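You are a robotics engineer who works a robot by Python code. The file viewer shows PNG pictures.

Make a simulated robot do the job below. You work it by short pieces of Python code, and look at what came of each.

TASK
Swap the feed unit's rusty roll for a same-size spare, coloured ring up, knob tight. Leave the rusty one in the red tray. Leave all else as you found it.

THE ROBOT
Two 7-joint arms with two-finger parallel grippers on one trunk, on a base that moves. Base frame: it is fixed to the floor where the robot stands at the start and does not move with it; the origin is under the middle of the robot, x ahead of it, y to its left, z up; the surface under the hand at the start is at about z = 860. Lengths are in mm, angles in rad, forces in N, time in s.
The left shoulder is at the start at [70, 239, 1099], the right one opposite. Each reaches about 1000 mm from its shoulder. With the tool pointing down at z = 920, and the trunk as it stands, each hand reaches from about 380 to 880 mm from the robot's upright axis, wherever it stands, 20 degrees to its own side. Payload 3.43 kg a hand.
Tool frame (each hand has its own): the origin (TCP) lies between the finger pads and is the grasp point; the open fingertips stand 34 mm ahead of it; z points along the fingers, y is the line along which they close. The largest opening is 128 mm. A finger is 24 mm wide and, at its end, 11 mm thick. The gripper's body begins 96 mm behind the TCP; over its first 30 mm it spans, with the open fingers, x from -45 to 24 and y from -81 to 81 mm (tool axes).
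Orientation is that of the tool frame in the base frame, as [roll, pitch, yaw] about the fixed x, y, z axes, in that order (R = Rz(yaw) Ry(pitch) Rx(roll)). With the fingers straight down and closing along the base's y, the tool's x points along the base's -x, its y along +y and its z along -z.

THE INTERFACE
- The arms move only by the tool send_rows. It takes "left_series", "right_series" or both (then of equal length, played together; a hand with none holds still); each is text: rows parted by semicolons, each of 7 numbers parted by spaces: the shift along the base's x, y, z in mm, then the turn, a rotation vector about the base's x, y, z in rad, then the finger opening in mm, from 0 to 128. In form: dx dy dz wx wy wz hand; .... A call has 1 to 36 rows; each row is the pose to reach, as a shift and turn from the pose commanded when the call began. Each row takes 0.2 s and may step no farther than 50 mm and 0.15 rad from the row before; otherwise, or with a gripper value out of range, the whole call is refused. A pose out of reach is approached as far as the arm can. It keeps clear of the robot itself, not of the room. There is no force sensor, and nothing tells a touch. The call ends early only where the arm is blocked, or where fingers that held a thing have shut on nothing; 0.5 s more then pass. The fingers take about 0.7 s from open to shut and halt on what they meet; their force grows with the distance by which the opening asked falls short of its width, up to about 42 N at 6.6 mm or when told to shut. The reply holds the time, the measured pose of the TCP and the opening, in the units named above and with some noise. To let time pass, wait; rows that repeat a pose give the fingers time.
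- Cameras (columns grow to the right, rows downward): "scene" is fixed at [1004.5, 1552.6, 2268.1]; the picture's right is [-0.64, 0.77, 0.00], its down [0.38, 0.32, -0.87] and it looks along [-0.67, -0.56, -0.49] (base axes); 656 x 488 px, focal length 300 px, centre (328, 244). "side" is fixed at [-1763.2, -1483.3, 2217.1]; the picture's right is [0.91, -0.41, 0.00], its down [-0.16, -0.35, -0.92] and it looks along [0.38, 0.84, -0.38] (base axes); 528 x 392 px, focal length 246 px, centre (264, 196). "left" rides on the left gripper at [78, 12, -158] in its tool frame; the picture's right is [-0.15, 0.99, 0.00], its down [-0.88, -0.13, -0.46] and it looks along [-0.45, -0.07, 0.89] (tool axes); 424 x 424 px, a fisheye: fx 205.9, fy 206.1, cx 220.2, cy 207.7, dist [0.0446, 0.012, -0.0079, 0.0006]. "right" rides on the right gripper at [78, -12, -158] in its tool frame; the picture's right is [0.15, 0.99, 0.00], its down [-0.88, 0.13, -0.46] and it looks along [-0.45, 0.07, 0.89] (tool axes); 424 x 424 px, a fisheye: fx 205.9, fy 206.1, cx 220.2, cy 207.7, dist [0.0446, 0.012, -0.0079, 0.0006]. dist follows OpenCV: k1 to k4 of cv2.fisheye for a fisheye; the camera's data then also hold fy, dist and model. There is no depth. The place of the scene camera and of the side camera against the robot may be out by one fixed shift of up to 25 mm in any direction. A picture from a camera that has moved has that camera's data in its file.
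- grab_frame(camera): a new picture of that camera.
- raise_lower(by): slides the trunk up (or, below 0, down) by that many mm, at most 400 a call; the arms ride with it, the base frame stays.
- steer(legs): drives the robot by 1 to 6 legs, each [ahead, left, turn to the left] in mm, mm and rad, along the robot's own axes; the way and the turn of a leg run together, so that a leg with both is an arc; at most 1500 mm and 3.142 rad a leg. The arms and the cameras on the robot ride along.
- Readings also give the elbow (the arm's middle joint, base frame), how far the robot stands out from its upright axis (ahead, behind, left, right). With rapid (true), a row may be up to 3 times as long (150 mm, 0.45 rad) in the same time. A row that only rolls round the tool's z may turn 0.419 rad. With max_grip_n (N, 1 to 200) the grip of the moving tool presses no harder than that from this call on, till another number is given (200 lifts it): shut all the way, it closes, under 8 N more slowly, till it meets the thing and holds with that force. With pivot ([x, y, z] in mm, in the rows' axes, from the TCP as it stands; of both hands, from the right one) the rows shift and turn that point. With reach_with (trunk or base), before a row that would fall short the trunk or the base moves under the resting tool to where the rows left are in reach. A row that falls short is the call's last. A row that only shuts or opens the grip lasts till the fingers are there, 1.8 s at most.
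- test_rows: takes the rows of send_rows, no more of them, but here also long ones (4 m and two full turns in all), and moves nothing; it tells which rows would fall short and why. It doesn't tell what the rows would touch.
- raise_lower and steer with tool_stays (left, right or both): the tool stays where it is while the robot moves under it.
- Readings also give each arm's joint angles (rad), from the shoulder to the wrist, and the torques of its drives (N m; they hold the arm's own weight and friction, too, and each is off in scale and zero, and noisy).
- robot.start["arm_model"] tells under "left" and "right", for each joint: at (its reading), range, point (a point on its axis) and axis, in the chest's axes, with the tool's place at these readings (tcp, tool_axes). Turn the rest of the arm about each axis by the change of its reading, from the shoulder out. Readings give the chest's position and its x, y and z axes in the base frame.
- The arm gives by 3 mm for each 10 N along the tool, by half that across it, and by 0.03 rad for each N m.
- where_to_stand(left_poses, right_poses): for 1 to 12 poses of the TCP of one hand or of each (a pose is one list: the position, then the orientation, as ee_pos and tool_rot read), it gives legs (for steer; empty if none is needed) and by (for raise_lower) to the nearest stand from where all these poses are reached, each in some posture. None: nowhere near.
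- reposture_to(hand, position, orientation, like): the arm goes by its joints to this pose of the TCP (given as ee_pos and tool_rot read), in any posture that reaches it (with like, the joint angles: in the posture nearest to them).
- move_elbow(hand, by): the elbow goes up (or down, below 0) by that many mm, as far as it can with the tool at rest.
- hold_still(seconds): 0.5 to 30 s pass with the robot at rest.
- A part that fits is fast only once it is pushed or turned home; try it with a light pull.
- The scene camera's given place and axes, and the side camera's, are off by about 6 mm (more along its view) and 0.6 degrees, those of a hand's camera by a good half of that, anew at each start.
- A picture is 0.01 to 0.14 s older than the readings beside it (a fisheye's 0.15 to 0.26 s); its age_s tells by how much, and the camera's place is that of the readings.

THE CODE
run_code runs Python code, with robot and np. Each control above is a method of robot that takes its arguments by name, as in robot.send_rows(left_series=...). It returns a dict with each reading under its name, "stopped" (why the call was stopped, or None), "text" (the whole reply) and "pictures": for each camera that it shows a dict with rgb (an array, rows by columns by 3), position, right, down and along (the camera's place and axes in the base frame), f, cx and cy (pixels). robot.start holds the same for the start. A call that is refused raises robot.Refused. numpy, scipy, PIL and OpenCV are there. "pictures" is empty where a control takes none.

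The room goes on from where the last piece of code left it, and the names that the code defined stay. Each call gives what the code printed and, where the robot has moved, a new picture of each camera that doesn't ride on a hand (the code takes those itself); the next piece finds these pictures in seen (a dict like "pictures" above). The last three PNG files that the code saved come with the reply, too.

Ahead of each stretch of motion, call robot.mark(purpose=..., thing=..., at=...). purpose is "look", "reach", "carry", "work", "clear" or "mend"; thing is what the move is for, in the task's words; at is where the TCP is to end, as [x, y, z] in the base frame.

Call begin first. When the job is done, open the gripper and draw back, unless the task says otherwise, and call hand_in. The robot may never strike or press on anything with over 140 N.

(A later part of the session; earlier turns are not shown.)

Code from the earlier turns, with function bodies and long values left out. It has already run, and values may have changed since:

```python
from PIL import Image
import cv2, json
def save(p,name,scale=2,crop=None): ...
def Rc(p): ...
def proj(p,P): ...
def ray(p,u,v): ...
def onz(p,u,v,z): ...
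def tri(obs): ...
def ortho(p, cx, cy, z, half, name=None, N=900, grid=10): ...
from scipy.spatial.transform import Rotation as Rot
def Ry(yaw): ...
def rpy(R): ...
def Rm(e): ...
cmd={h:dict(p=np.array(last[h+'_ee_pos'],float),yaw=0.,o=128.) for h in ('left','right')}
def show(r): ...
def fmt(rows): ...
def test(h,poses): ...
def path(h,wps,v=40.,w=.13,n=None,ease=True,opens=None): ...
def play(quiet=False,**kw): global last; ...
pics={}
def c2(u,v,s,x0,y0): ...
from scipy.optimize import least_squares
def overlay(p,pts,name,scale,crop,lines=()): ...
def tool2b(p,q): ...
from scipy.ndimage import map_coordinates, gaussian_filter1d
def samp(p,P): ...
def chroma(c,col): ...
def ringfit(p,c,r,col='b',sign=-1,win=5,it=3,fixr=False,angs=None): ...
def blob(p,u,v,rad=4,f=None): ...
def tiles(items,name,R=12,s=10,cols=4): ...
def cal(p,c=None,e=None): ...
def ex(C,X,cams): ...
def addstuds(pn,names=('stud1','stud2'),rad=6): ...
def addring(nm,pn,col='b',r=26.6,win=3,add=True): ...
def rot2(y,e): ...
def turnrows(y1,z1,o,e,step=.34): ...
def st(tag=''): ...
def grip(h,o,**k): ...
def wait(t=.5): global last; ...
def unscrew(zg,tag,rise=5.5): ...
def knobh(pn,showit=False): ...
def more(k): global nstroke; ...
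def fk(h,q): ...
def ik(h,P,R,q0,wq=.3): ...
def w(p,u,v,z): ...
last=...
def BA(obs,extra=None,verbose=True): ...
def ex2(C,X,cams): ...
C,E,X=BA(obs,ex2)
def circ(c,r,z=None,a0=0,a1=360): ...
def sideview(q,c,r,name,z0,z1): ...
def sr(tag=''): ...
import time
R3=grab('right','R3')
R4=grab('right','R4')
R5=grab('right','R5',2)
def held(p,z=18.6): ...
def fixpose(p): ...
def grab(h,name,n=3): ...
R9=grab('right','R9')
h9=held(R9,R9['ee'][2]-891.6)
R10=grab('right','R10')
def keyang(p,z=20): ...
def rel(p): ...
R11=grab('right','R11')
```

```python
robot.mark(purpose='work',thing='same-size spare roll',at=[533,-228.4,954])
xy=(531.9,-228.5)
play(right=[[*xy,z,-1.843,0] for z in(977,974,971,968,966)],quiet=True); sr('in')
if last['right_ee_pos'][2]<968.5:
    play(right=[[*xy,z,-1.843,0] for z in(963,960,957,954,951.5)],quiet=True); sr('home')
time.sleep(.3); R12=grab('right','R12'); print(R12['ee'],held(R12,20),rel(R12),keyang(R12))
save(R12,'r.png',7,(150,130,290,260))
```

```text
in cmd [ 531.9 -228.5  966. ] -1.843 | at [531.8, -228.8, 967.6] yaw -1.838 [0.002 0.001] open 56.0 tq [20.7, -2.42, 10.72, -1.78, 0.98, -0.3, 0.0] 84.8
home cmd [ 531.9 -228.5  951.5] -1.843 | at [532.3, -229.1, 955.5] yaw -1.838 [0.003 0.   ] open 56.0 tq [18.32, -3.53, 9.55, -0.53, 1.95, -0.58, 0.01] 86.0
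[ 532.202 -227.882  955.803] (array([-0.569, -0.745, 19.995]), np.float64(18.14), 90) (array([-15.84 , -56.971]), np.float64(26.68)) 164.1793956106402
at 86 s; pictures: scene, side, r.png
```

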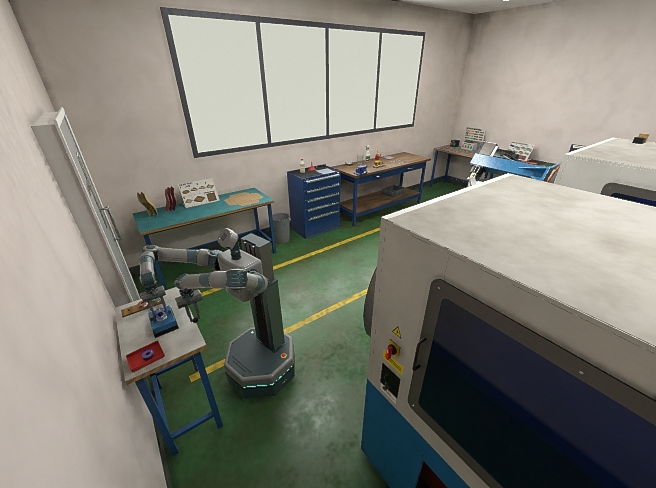

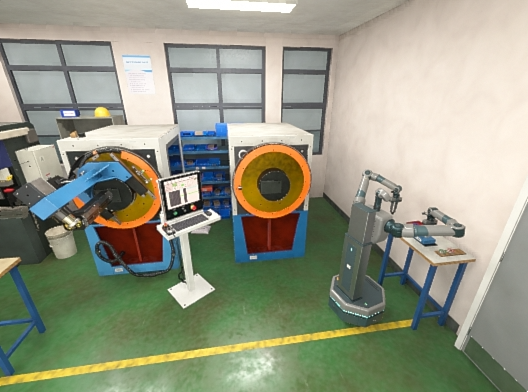

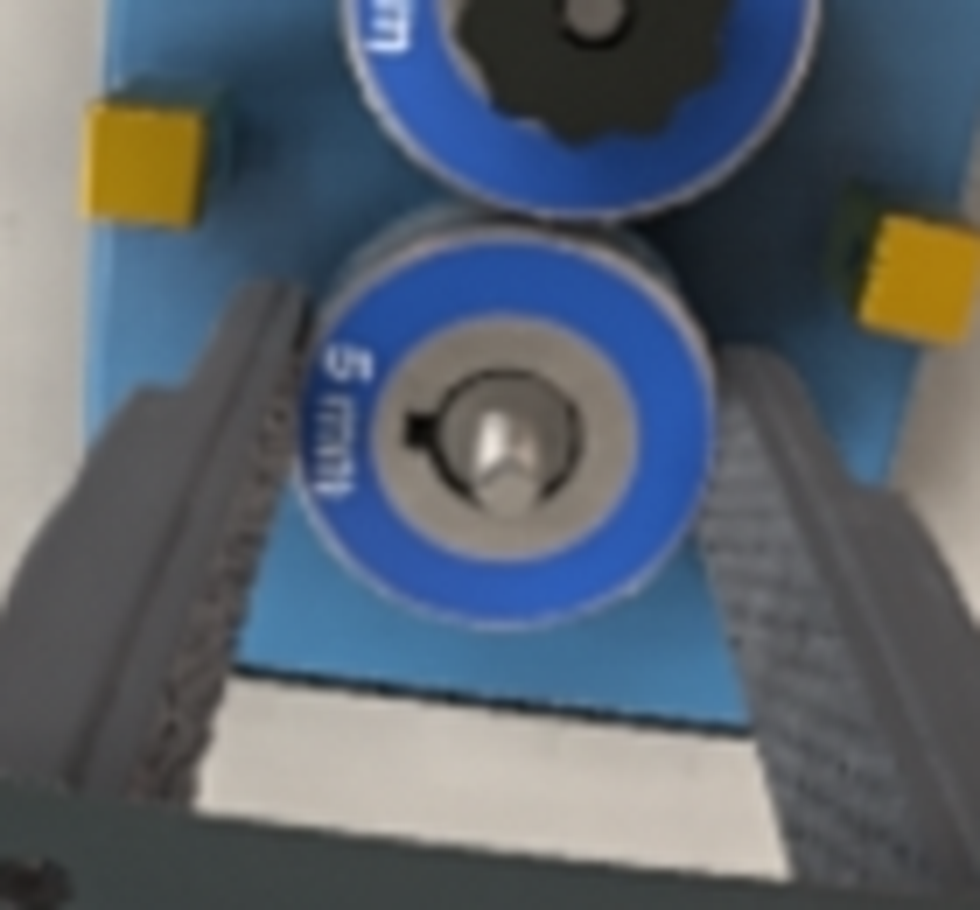

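```python
robot.mark(purpose='clear',thing='same-size spare roll',at=[515,-275,1050])
play(right=[[*xy,954.5,-1.843,74]],quiet=True); sr('open')
if last['right_opening']<68: wait()
assert last['right_opening']>68
rr=path('right',[(*xy,1000,-1.843,76),(522,-255,1040,-1.843,76),(420,-490,1120,-1.843,76)],v=42)
ll=path('left',[(515,-140,1055,4.477,0),(531,-213,1030,4.477,0),(534.5,-230.1,1008,4.477,0)],v=42)
ll=np.vstack([np.tile([*cmd['left']['p'],4.477,0],(3,1)),ll,[[534.5,-230.1,1000,4.477,0],[534.5,-230.1,996,4.477,0]]])
rr=np.vstack([rr,np.tile(rr[-1],(len(ll)-len(rr),1))]); print(len(ll),np.linalg.norm(ll[:,:2]-rr[:,:2],axis=1).round())
robot.mark(purpose='carry',thing='knob',at=[533,-229,997])
play(left=ll,right=rr)
time.sleep(.3); K1=grab('left','K1'); save(K1,'l.png',7,(150,130,290,260))
def krel(p):
    q=cal(p); c2_,r,n=ringfit(q,X['roll2'],26.8,'b',win=4,it=4); return (tool2b(p,(0,0,35))-c2_)[:2],p['ee']
for k in('Kref','U5','L14b','L13','K1'): print(k,krel(pics[k]))
dark=lambda im:-im.mean(2)
print([blob(pics[k],*c2(511,465,7,150,130),6,dark) for k in('Kref','Lpark','K1')])
```

```text
open cmd [ 531.9 -228.5  954.5] -1.843 | at [531.1, -227.1, 954.8] yaw -1.844 [ 0.002 -0.   ] open 74.2 tq [20.05, -1.91, 10.03, -2.41, 0.25, -0.23, -0.05] 87.5
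16 [364. 371. 394. 408. 405. 403. 402. 402. 403. 387. 353. 322. 294. 284. 284. 284.]
left [ 532.4 -229.3 1001.4] yaw -1.802 zax [ 0.005  0.002 -1.   ] open 29.1 
   q [2.149, -0.304, -1.981, 1.204, -0.824, 1.302, 2.621] 
   tq [16.59, 6.47, 2.97, -4.09, 0.22, -0.47, 0.33] elbow [413.2, 80.9, 1307.8]
right [ 421.2 -490.3 1119.6] yaw -1.844 zax [ 0.002 -0.    -1.   ] open 77.1 
   q [2.473, 1.318, -1.89, 1.918, -1.161, 2.012, -0.641] 
   tq [10.79, -14.91, 8.55, -3.74, 0.18, -0.29, -0.08] elbow [163.9, -645.9, 1203.4]
clock 91.1 stopped None chest [2.2, -2.5, 1098.9]
Kref (array([-14.915, -57.006]), array([ 533.655, -228.672,  983.275]))
U5 (array([-14.915, -57.004]), array([ 533.655, -228.672,  983.275]))
L14b (array([-14.426, -57.028]), array([ 533.873, -228.597,  978.161]))
L13 (array([-15.157, -56.573]), array([ 534.087, -229.449,  977.231]))
K1 (array([-14.932, -56.899]), array([ 532.124, -228.765, 1001.649]))
[array([222.537, 196.053]), array([222.863, 192.163]), array([223.295, 194.323])]
at 91 s; pictures: scene, side, l.png
```

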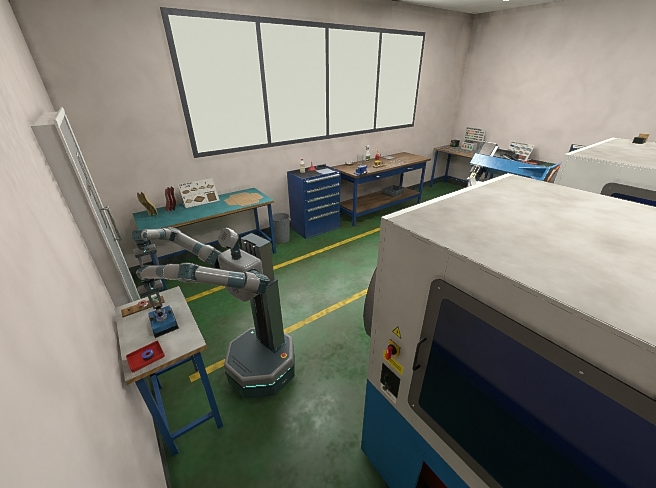

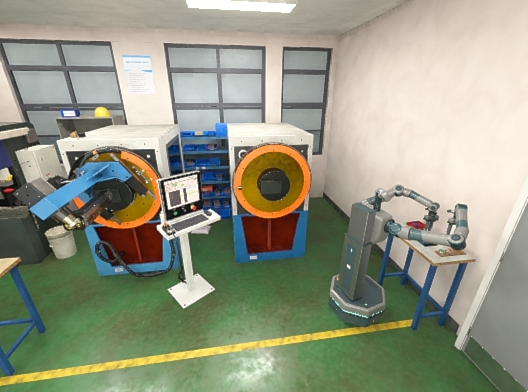

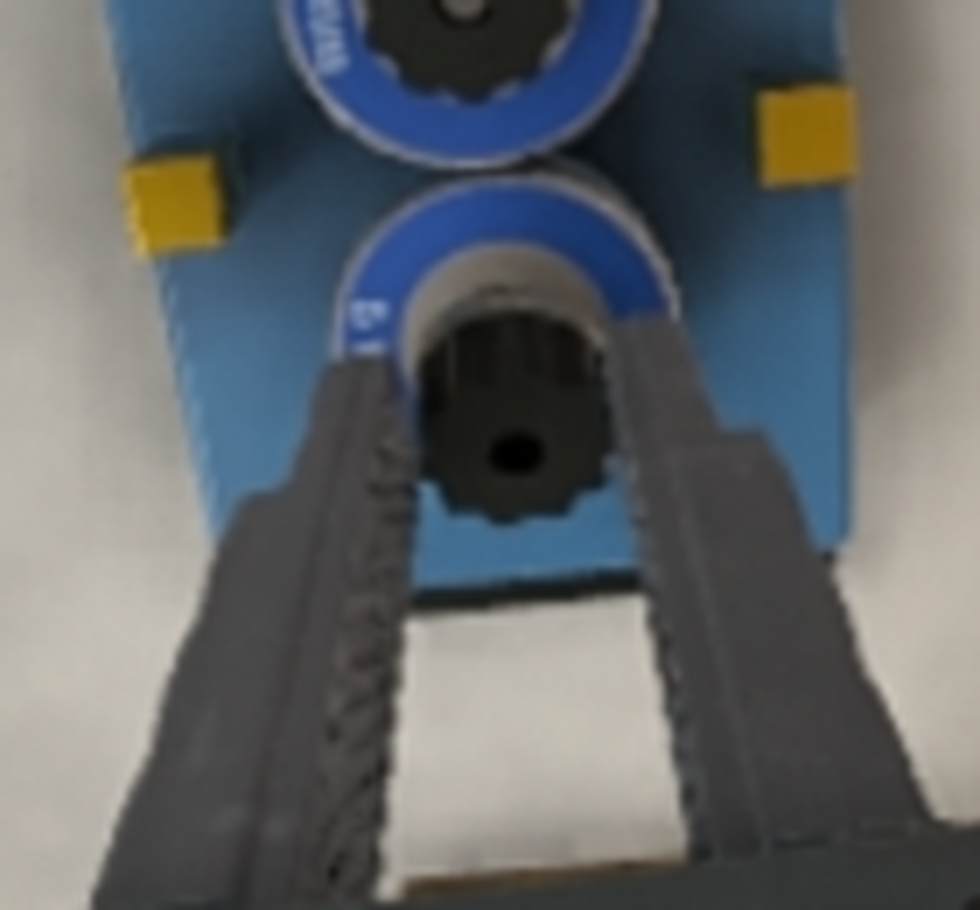

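```python
def gam(p,crop,s,g=.55):
    im=(255*(p['rgb']/255.)**g).astype(np.uint8); I=Image.fromarray(im).crop(crop); return I.resize((I.width*s,I.height*s),Image.BICUBIC)
K1=grab('left','K1',8)
I=Image.new('RGB',(1440,600))
for i,k in enumerate(('Kref','Lpark','K1')): I.paste(gam(pics[k],(199,160,247,220),10),(480*i,0))
I.save('a.png')
I=Image.new('RGB',(1440,600))
for i,k in enumerate(('L4','U5o','Lq')): I.paste(gam(pics[k],(199,160,247,220),10),(480*i,0))
I.save('b.png')
Rq=grab('right','Rq',6); print(proj(cal(Rq),X['stud1'])); save(Rq,'r.png',2.4)
```

```text
[274.328 -10.504]
at 91 s; pictures: a.png, b.png, r.png
```

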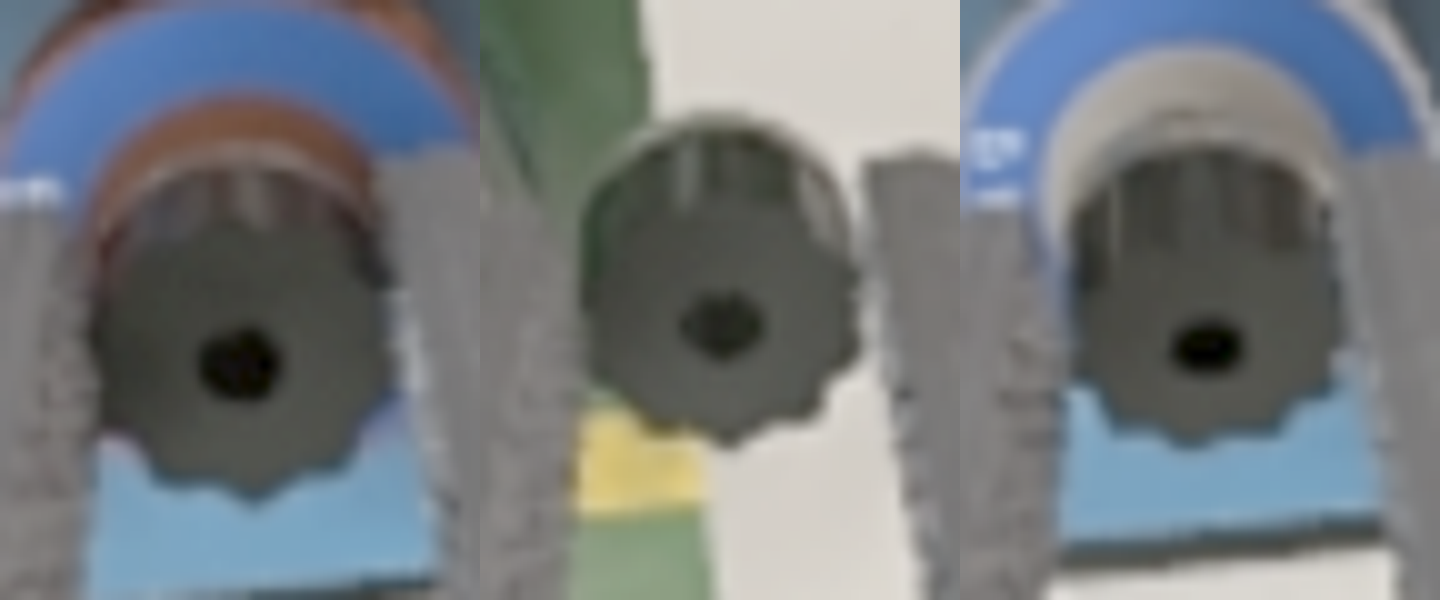

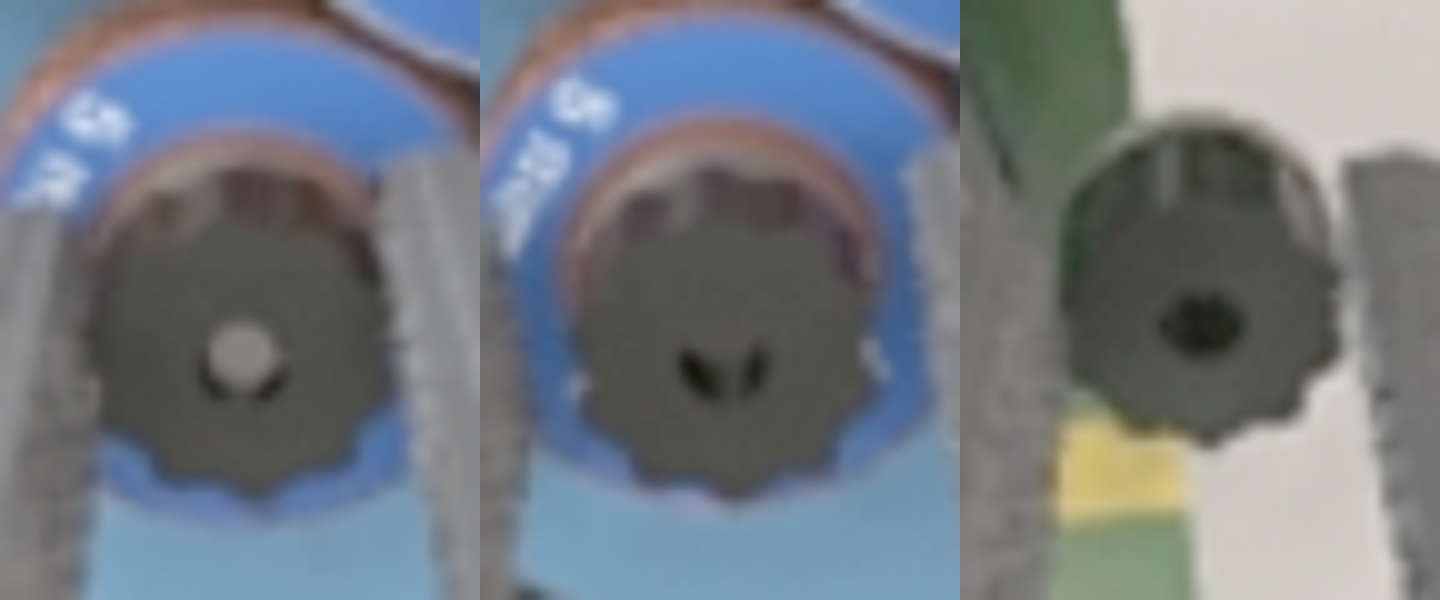

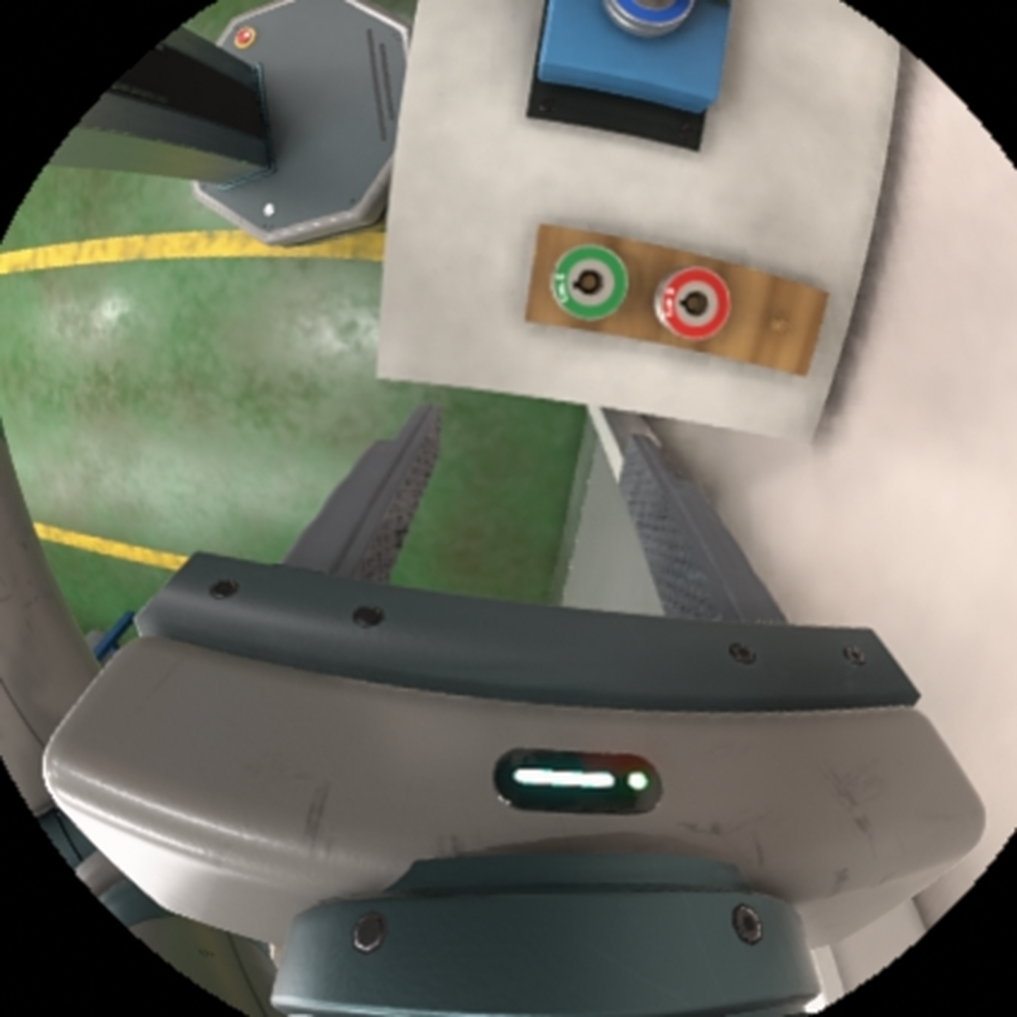

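```python
from scipy.optimize import minimize
def starpts(ph,ro=15.7,ri=13.9):
    a=ph+np.arange(20)*np.pi/10; r=np.where(np.arange(20)%2==0,ro,ri); return np.stack([r*np.cos(a),r*np.sin(a),0*a],1)
def knobmodel(p,x,H=15.):
    # x: top centre in tool frame(3), tilt about tool x,y, phase
    Rk=Rot.from_rotvec([x[3],x[4],0]).as_matrix(); Rt=Rm(p['rot'])
    T=lambda P:p['ee']+(np.asarray(P,float)@Rk.T+x[:3])@Rt.T
    top=starpts(x[5]); return T(top),T(top+[0,0,H]),T
def edgepts(p,c,angs,thr=None):
    im=p['rgb'].astype(float).max(2); rr=np.linspace(9,24,151); out=[]
    for a in np.radians(angs):
        v=map_coordinates(im,[c[1]+rr*np.sin(a),c[0]+rr*np.cos(a)],order=3); t=thr
        k=np.argmax(v>t); out.append(c+rr[k]*np.array([np.cos(a),np.sin(a)]))
    return np.array(out)
def sdist(poly,pts): return np.array([cv2.pointPolygonTest((poly*100).astype(np.float32),(float(u*100),float(v*100)),True)/100 for u,v in pts])
def fitknob(p,x0,thr,thr2,H=15.,fitH=False,flat=False):
    q=cal(p); hole=blob(p,*proj(q,tool2b(p,x0[:3])),6,dark)
    far=edgepts(p,hole,np.linspace(25,150,50),thr); near=edgepts(p,hole-[0,4],np.linspace(-135,-60,25),thr2)
    def res(x):
        t,b,T=knobmodel(p,x,x[6] if fitH else H)
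        return np.r_[(proj(q,T([0,0,0]))-hole)*4,sdist(proj(q,t),far),.5*sdist(proj(q,b),near),x[3]*(300 if flat else 30),x[4]*(300 if flat else 0),(x[6]-H)*.01]
    best=min((least_squares(res,np.r_[x0[:5],ph,H],diff_step=None,jac=lambda x:np.stack([(res(x+d)-res(x-d))/(2*d.sum()) for d in np.diag([.05]*3+[.003]*3+[.05])],1),loss='soft_l1',f_scale=.3,max_nfev=30) for ph in(0,.2,.4)),key=lambda s:s.cost)
    x=best.x; t,b,T=knobmodel(p,x,x[6] if fitH else H); return x,best.cost,T,(t,b)
xk,c,T,tb=fitknob(pics['Kref'],[0,0,20,0,0],80,62,fitH=True,flat=True); print('Kref',xk,c); Hk=xk[6]
xk2,c,T,tb=fitknob(pics['Kref'],[0,0,20,0,0],80,62,H=Hk); print('Kref free',xk2,c)
xp,c,T,tb=fitknob(pics['Lq'],[0,0,31,0,0],115,95,H=Hk); print('park',xp,c,T([0,0,18])-pics['Lq']['ee'])
overlay(cal(pics['Lq']),[],'a.png',14,(199,160,247,220),[list(tb[0])+[tb[0][0]],list(tb[1])+[tb[1][0]]])
x1,c,T,tb=fitknob(K1,[-2,0,31,0,.2],85,70,H=Hk); print('now',x1,c,'top',T([0,0,0]),'bottom',T([0,0,18]))
q=cal(K1); c2_,r,n=ringfit(q,X['roll2'],26.8,'b',win=4,it=4); print('stud',c2_+[-15.7,-56.7,17])
overlay(q,[c2_+[-15.7,-56.7,17],T([0,0,18])],'b.png',14,(199,160,247,220),[list(tb[0])+[tb[0][0]],list(tb[1])+[tb[1][0]]])
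```

```text
Kref [-0.653 -0.424 18.897 -0.     0.     0.03  18.53 ] 4.19509091920085
Kref free [-1.266 -0.49  19.451 -0.004  0.048  0.66  18.53 ] 3.788688908376479
park [-3.421 -0.61  34.129  0.003  0.11   0.067 18.53 ] 13.335489870187997 [ -0.856  -1.159 -52.024]
now [-9.074 -0.779 41.247  0.008  0.328  0.257 18.53 ] 0.8116499790210727 top [ 529.504 -237.307  960.365] bottom [ 530.768 -231.584  943.346]
stud [ 531.536 -228.469  952.87 ]
at 91 s; pictures: a.png, b.png
```

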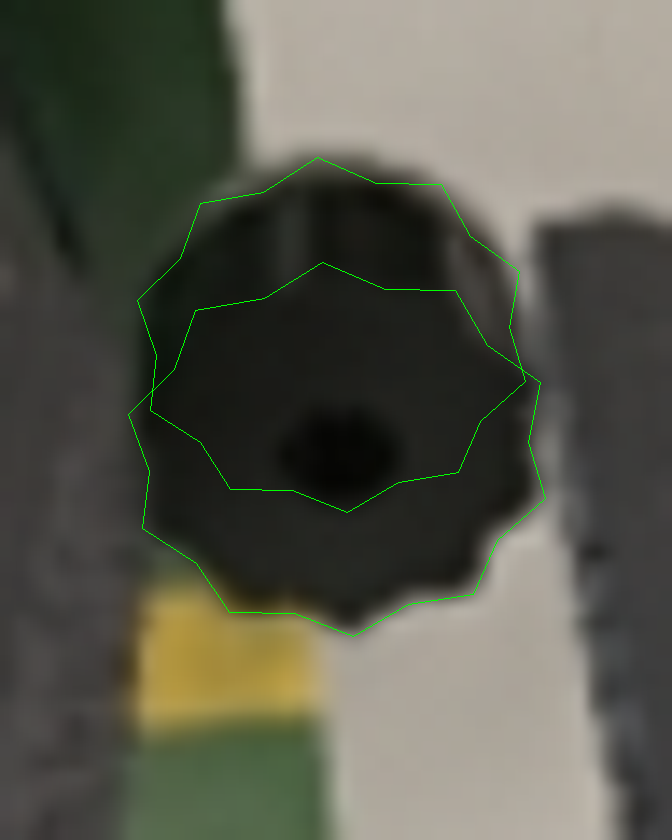

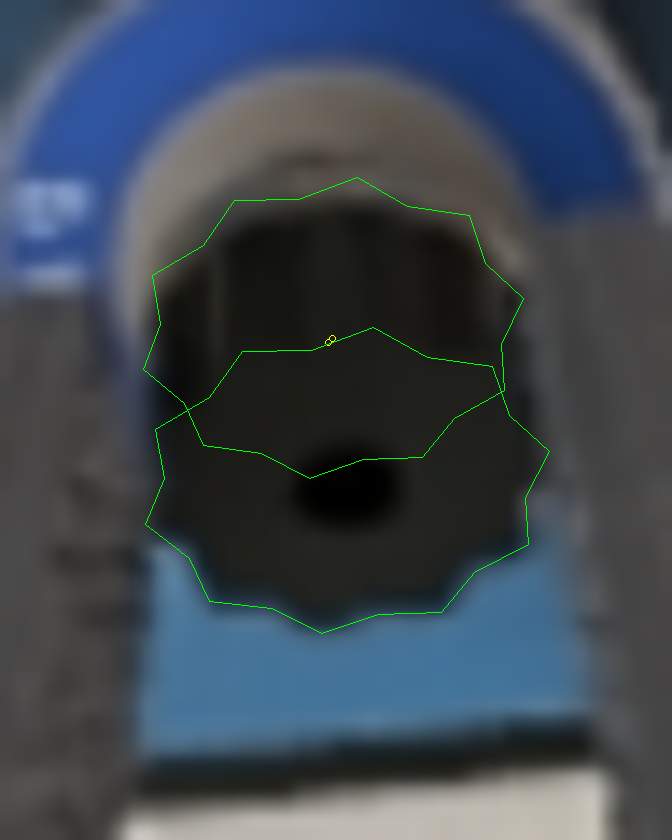

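```python
rows=path('right',[(398,-368,980,-1.2,76)],v=25,w=.1)
c=cmd['right']; t=robot.test_rows(right_series=fmt([list(r[:3]-c['p'])+[0,0,r[3]-c['yaw'],76] for r in rows]))['text']; print(t)
if t.startswith('every'):
    robot.mark(purpose='look',thing='knob',at=[398,-368,980])
    play(right=rows); time.sleep(.3)
    V1=grab('right','V1',8); K2=grab('left','K2',8); uv=proj(cal(V1),X['stud1']); print(uv)
    VC=(int(uv[0])-35,int(uv[1])-35,int(uv[0])+35,int(uv[1])+35)
    gam(V1,VC,13,.65).save('a.png'); gam(K2,(199,160,247,220),12).save('b.png'); save(V1,'r.png',2.4)
```

```text
every row is in reach
left [ 532.5 -229.3 1001.1] yaw -1.802 zax [ 0.003  0.002 -1.   ] open 29.1 
   q [2.149, -0.304, -1.979, 1.203, -0.822, 1.304, 2.621] 
   tq [16.88, 6.95, 3.21, -4.21, 0.16, -0.61, 0.3] elbow [414.0, 83.2, 1303.8]
right [ 398.  -367.5  980.7] yaw -1.199 zax [-0.001 -0.002 -1.   ] open 77.1 
   q [2.234, 1.272, -1.936, 2.34, -1.251, 1.641, -0.899] 
   tq [11.63, -10.33, 8.85, -3.04, 0.42, -0.28, 0.05] elbow [203.1, -641.1, 1186.5]
clock 93.5 stopped None chest [2.2, -2.2, 1099.7]
[393.033 148.365]
at 93 s; pictures: scene, side, a.png, b.png, r.png
```

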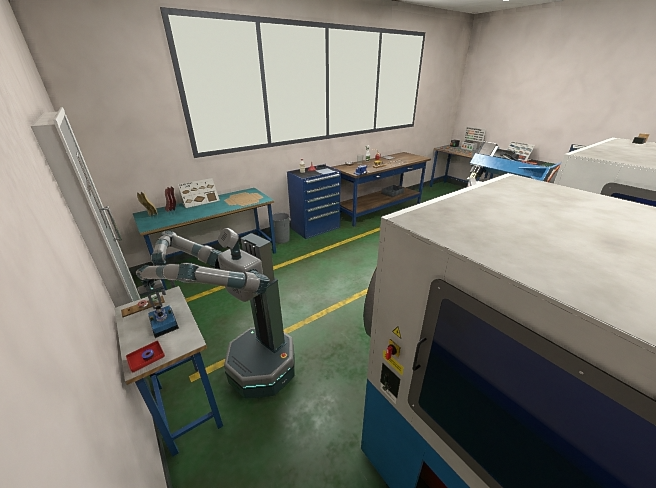

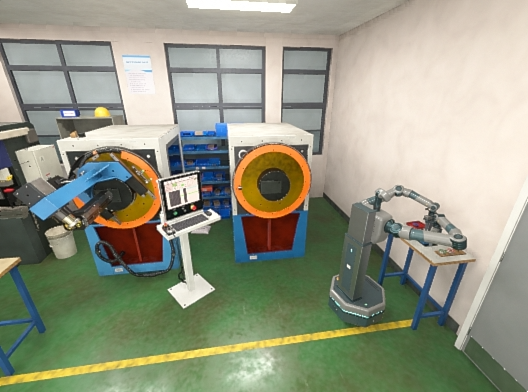

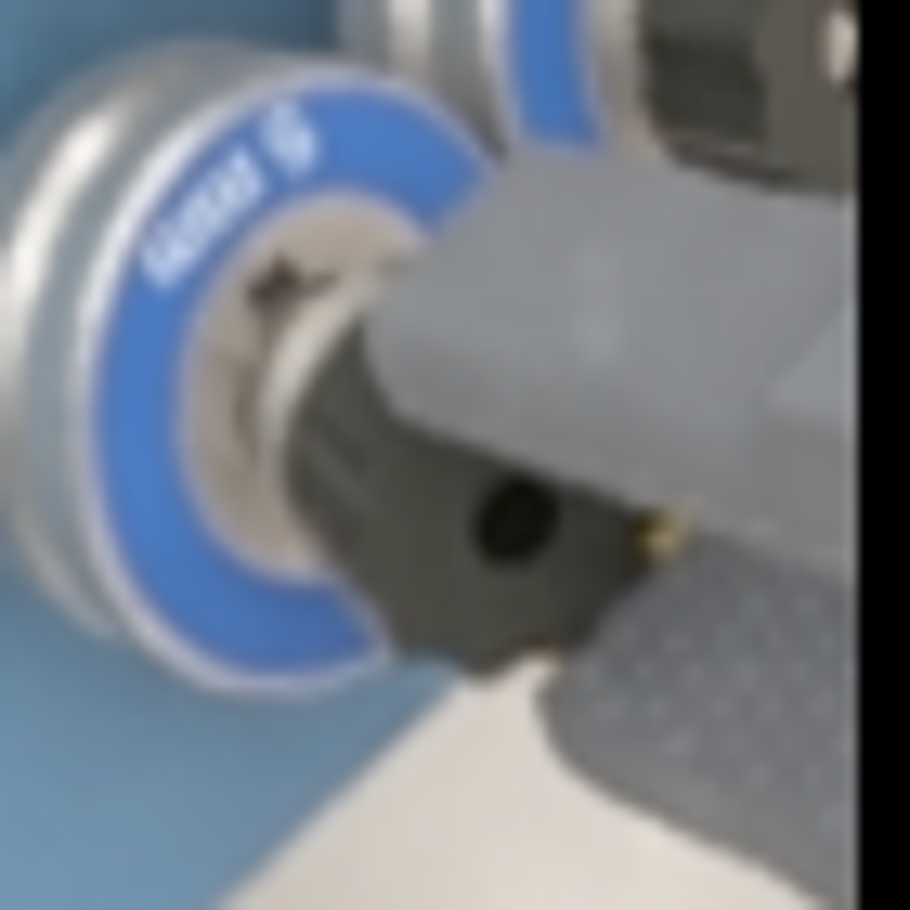

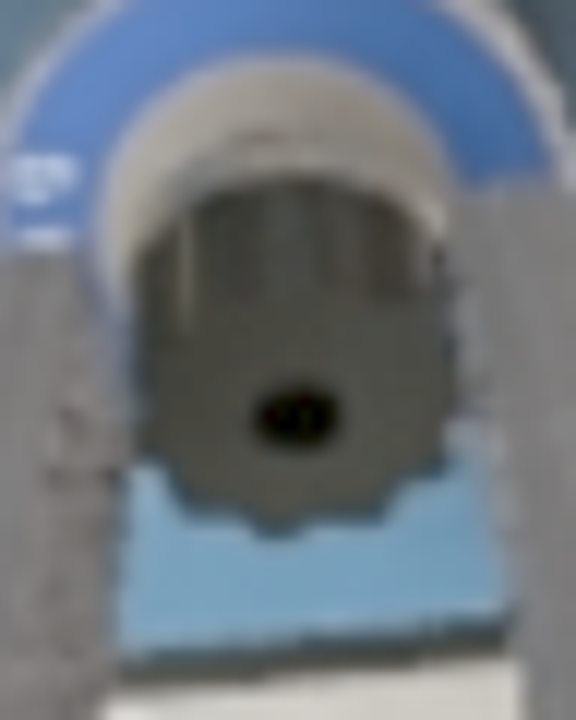

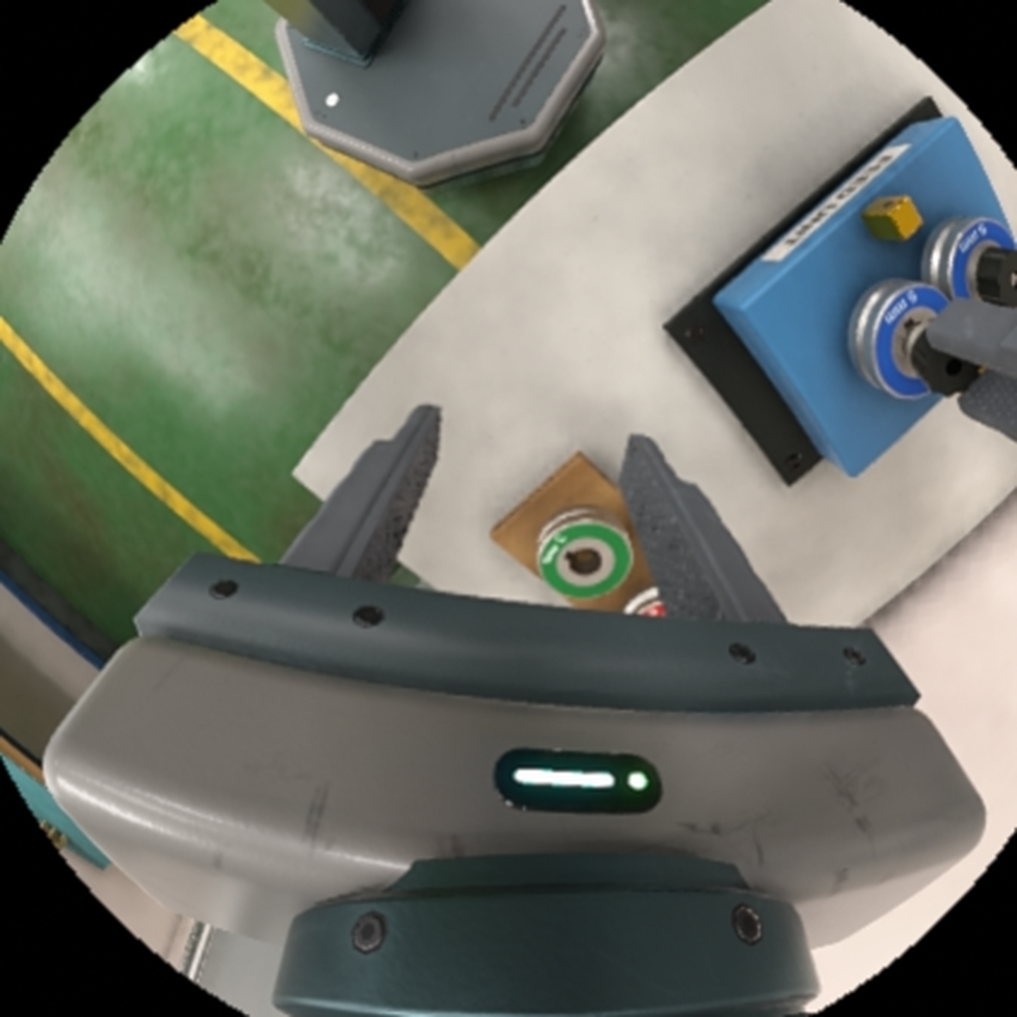

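```python
ST=np.array([532.8,-228.5,953.0]); R2c=np.array([548.5,-171.8,935.9])
def regL(p):
    q=cal(p); c,r,n=ringfit(q,R2c,26.8,'b',win=4,it=4); d=R2c-c; q['position']=q['position']+d; q['ee']=q['ee']+d; return q
def regV(p):
    q=cal(p); c0=np.array([*ST[:2],935.9]); an=np.radians(np.linspace(110,300,70))
    c,r,n=ringfit(q,c0,26.6,'b',win=5,it=4,angs=an); c1,r1,n1=ringfit(q,c,18,'b',sign=1,win=3,it=3,angs=an); print('V ring',c,r,n,c1,r1,n1)
    q['position']=q['position']+c0-(c+c1)/2; return q
qa=regL(K2); qb=regV(V1)
ha=blob(K2,223.3,194.3,6,dark); hb=blob(V1,*c2(517,522,13,VC[0],VC[1]),5,dark)
Pk,e=tri([(qa,*ha),(qb,*hb)]); print('hole top',Pk,e,'rel stud',Pk-ST,'tool',Rm(qa['rot']).T@(Pk-qa['ee']),'TCP',qa['ee'])
print('stud2 check',proj(qb,[548.5,-171.8,953]),c2(842,47,13,VC[0],VC[1]))
def ring3(c,ax,r):
    ax=ax/np.linalg.norm(ax); u=np.cross(ax,[1,0,0]); u/=np.linalg.norm(u); v=np.cross(ax,u); return [c+r*(np.cos(t)*u+np.sin(t)*v) for t in np.linspace(0,2*np.pi,50)]
def gq(q): 
    q=dict(q); q['rgb']=(255*(q['rgb']/255.)**.6).astype(np.uint8); return q
tilt=.33; ax=Rm(qa['rot'])@np.array([np.sin(tilt),0,np.cos(tilt)]); o=K2['open']/2
lines=[ring3(Pk,ax,15),ring3(Pk,ax,4.4),ring3(Pk+ax*16,ax,14.5),ring3(Pk+ax*19,ax,15),ring3(ST,np.array([0,0,1.]),4)]+[[tool2b(qa,q) for q in[(12,s*o,10),(12,s*o,34),(-12,s*o,34),(-12,s*o,10)]] for s in(1,-1)]
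print('bottom rel stud',Pk+ax*19-ST)
overlay(gq(qb),[],'a.png',14,VC,lines+[ring3(R2c+[0,0,h],np.array([0,0,1.]),15) for h in(0,3,19)]); overlay(gq(qa),[],'b.png',14,(195,160,251,220),lines)
```

```text
V ring [ 529.689 -226.989  935.9  ] 26.326434246712747 66 [ 529.974 -227.069  935.9  ] 18.057275521019903 70
hole top [ 531.787 -234.674  966.58 ] [0.02, 0.01] rel stud [-1.013 -6.174 13.58 ] tool [-6.257 -0.385 34.717] TCP [ 533.457 -228.75  1001.318]
stud2 check [422.309 115.872] (422.2692307692308, 116.11538461538461)
bottom rel stud [ 0.459 -0.137 -4.375]
at 93 s; pictures: a.png, b.png
```

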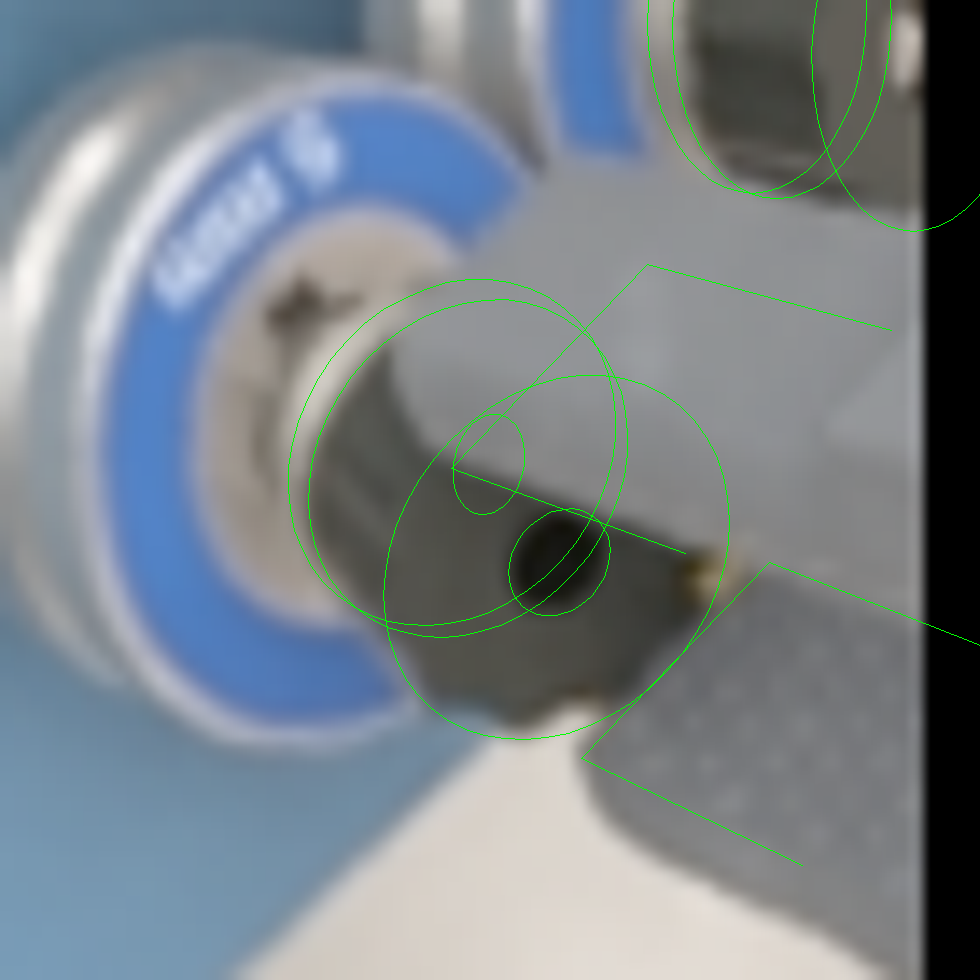

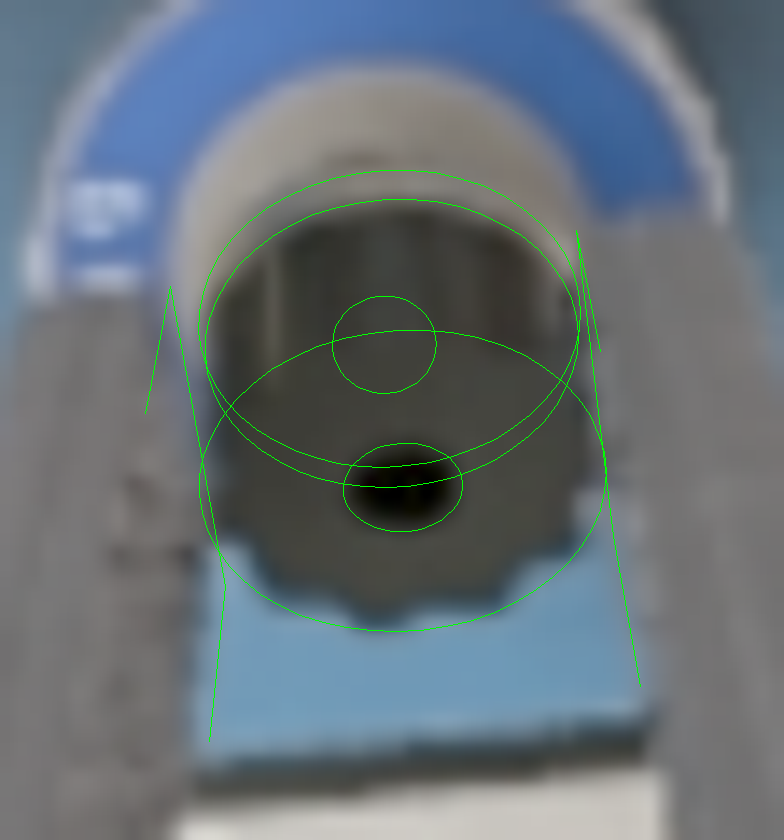

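```python
robot.mark(purpose='mend',thing='knob',at=[534,-223,1000])
play(left=[[534.5+1.0*k,-230.1+5.9*k,z,4.477,0] for k,z in((.15,997),(.35,998),(.55,998.5),(.75,998.5),(.9,998.5),(1,998.5))],quiet=True); st('upright')
def both(tag,tilt=0,guess=None):
    time.sleep(.3); a=grab('left','K'+tag,5); b=grab('right','V'+tag,5); qa=regL(a); qb=regV(b)
    ax=np.array([0,0,-1.]); L=[ring3(np.array([*ST[:2],z]),ax,4.4) for z in(954.9,959.9,967)]
    overlay(gq(qb),[],'a.png',12,VC,L); overlay(gq(qa),[],'b.png',12,(190,155,260,225),L); print('TCP',qa['ee'])
    return qa,qb
qa,qb=both('3')
```

```text
upright cmd [ 535.5 -224.2  998.5] 4.477 | at [533.0, -229.2, 1001.8] yaw -1.805 [ 0.004 -0.012] open 29.2 tq [20.17, 11.82, 1.82, -4.3, -0.61, 1.96, 0.32] q2,q7 -0.284 2.625
V ring [ 531.127 -227.484  935.9  ] 26.48535827968859 67 [ 531.328 -227.636  935.9  ] 18.112335667794543 68
TCP [ 533.34  -227.555 1001.39 ]
at 95 s; pictures: scene, side, a.png, b.png
```

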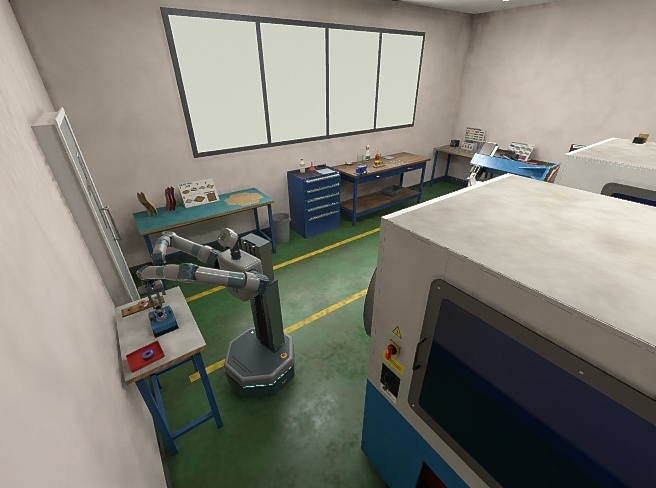

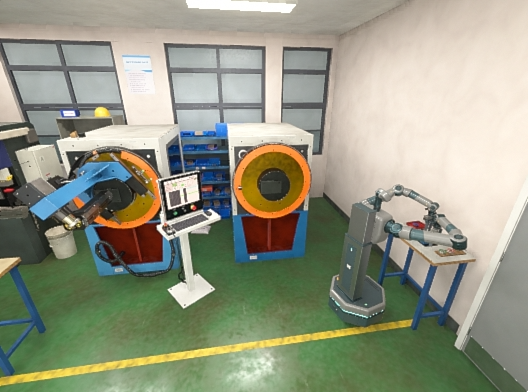

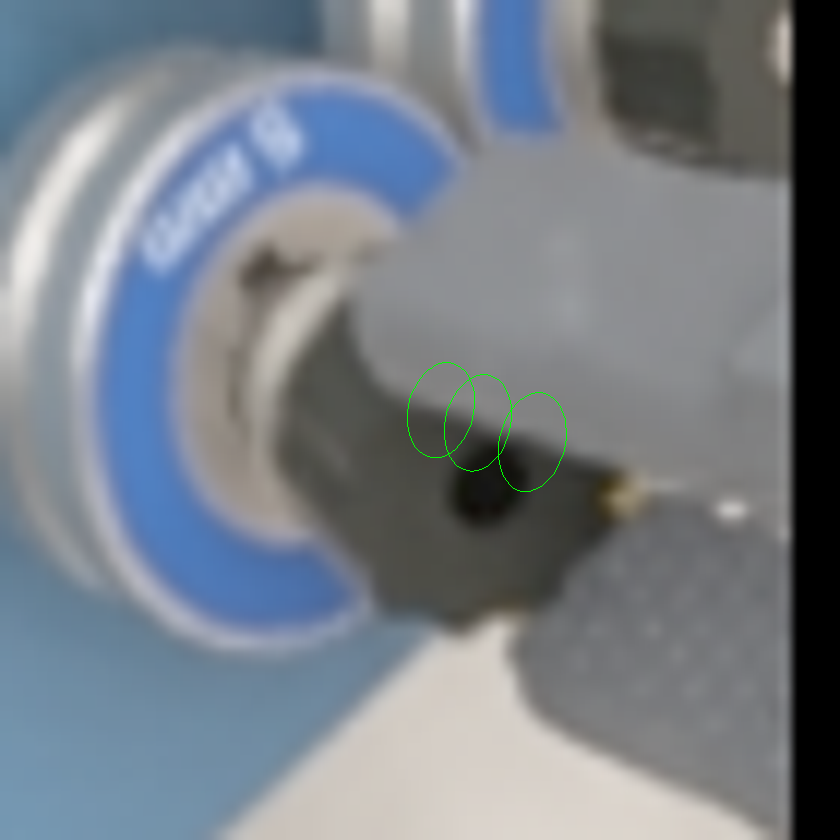

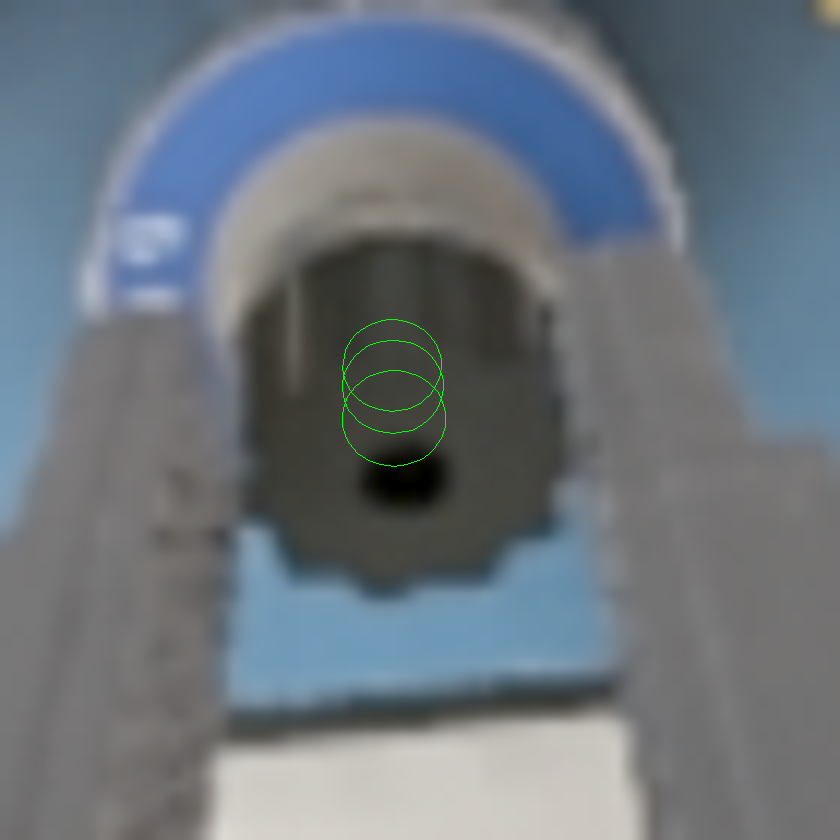

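```python
play(left=[[535.5,-224.2,999.5,4.477,0]],max_grip_n=12,quiet=True); wait(); st('soft')
qa,qb=both('4')
```

```text
STOPPED clock: 95.8
left_ee_pos: [532.1, -223.2, 1002.4]
left_tool_rot: [-3.141, 0.001, 1.336]
left_opening: 17.2
left_joint angles: [2.154, -0.284, -1.979, 1.23, -0.824, 1.293, 2.623]
left_joint torques: [20.25, 10.12, 3.98, -6.46, 0.01, 0.31, 0.24]
left_elbow: [412.1, 89.0, 1310.2]
right_ee_pos: [397.1, -367.8, 979.7]
right_tool_rot: [-3.14, 0.0, 1.943]
right_opening: 77.1
right_joint angles: [2.234, 1.272, -1.934, 2.34, -1.25, 1.641, -0.897]
right_joint torques: [11.34, -10.93, 8.59, -3.75, 0.35, -0.21, 0.15]
right_elbow: [203.1, -641.1, 1186.5]
left joints allow a turn about the tool's z of: [5.76, -0.349]
trunk travel left (down, up): [-579.0, 361.0]
robot x, y, heading: [1.3, 0.8, -0.003]
stands out: [602.0, 299.0, 311.0, 719.0]
chest position: [3.3, -2.3, 1099.0]
chest axes: [[1.0, 0.0, -0.0033], [0.0, 1.0, 0.0025], [0.0033, -0.0025, 1.0]]
stopped in row 1 (left hand): the held thing left the tool; the commanded pose is now the measured one
soft cmd [ 535.5 -224.2  999.5] 4.477 | at [531.8, -223.4, 1002.2] yaw -1.805 [-0.003  0.002] open 0.0 tq [21.23, 10.76, 4.0, -5.82, -0.14, 0.19, 0.35] q2,q7 -0.286 2.621
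V ring [ 533.446 -229.502  935.9  ] 26.587587422480418 65 [ 533.734 -229.588  935.9  ] 18.172137494572066 70
TCP [ 533.336 -223.467 1001.03 ]
at 96 s; pictures: scene, side, a.png, b.png
```

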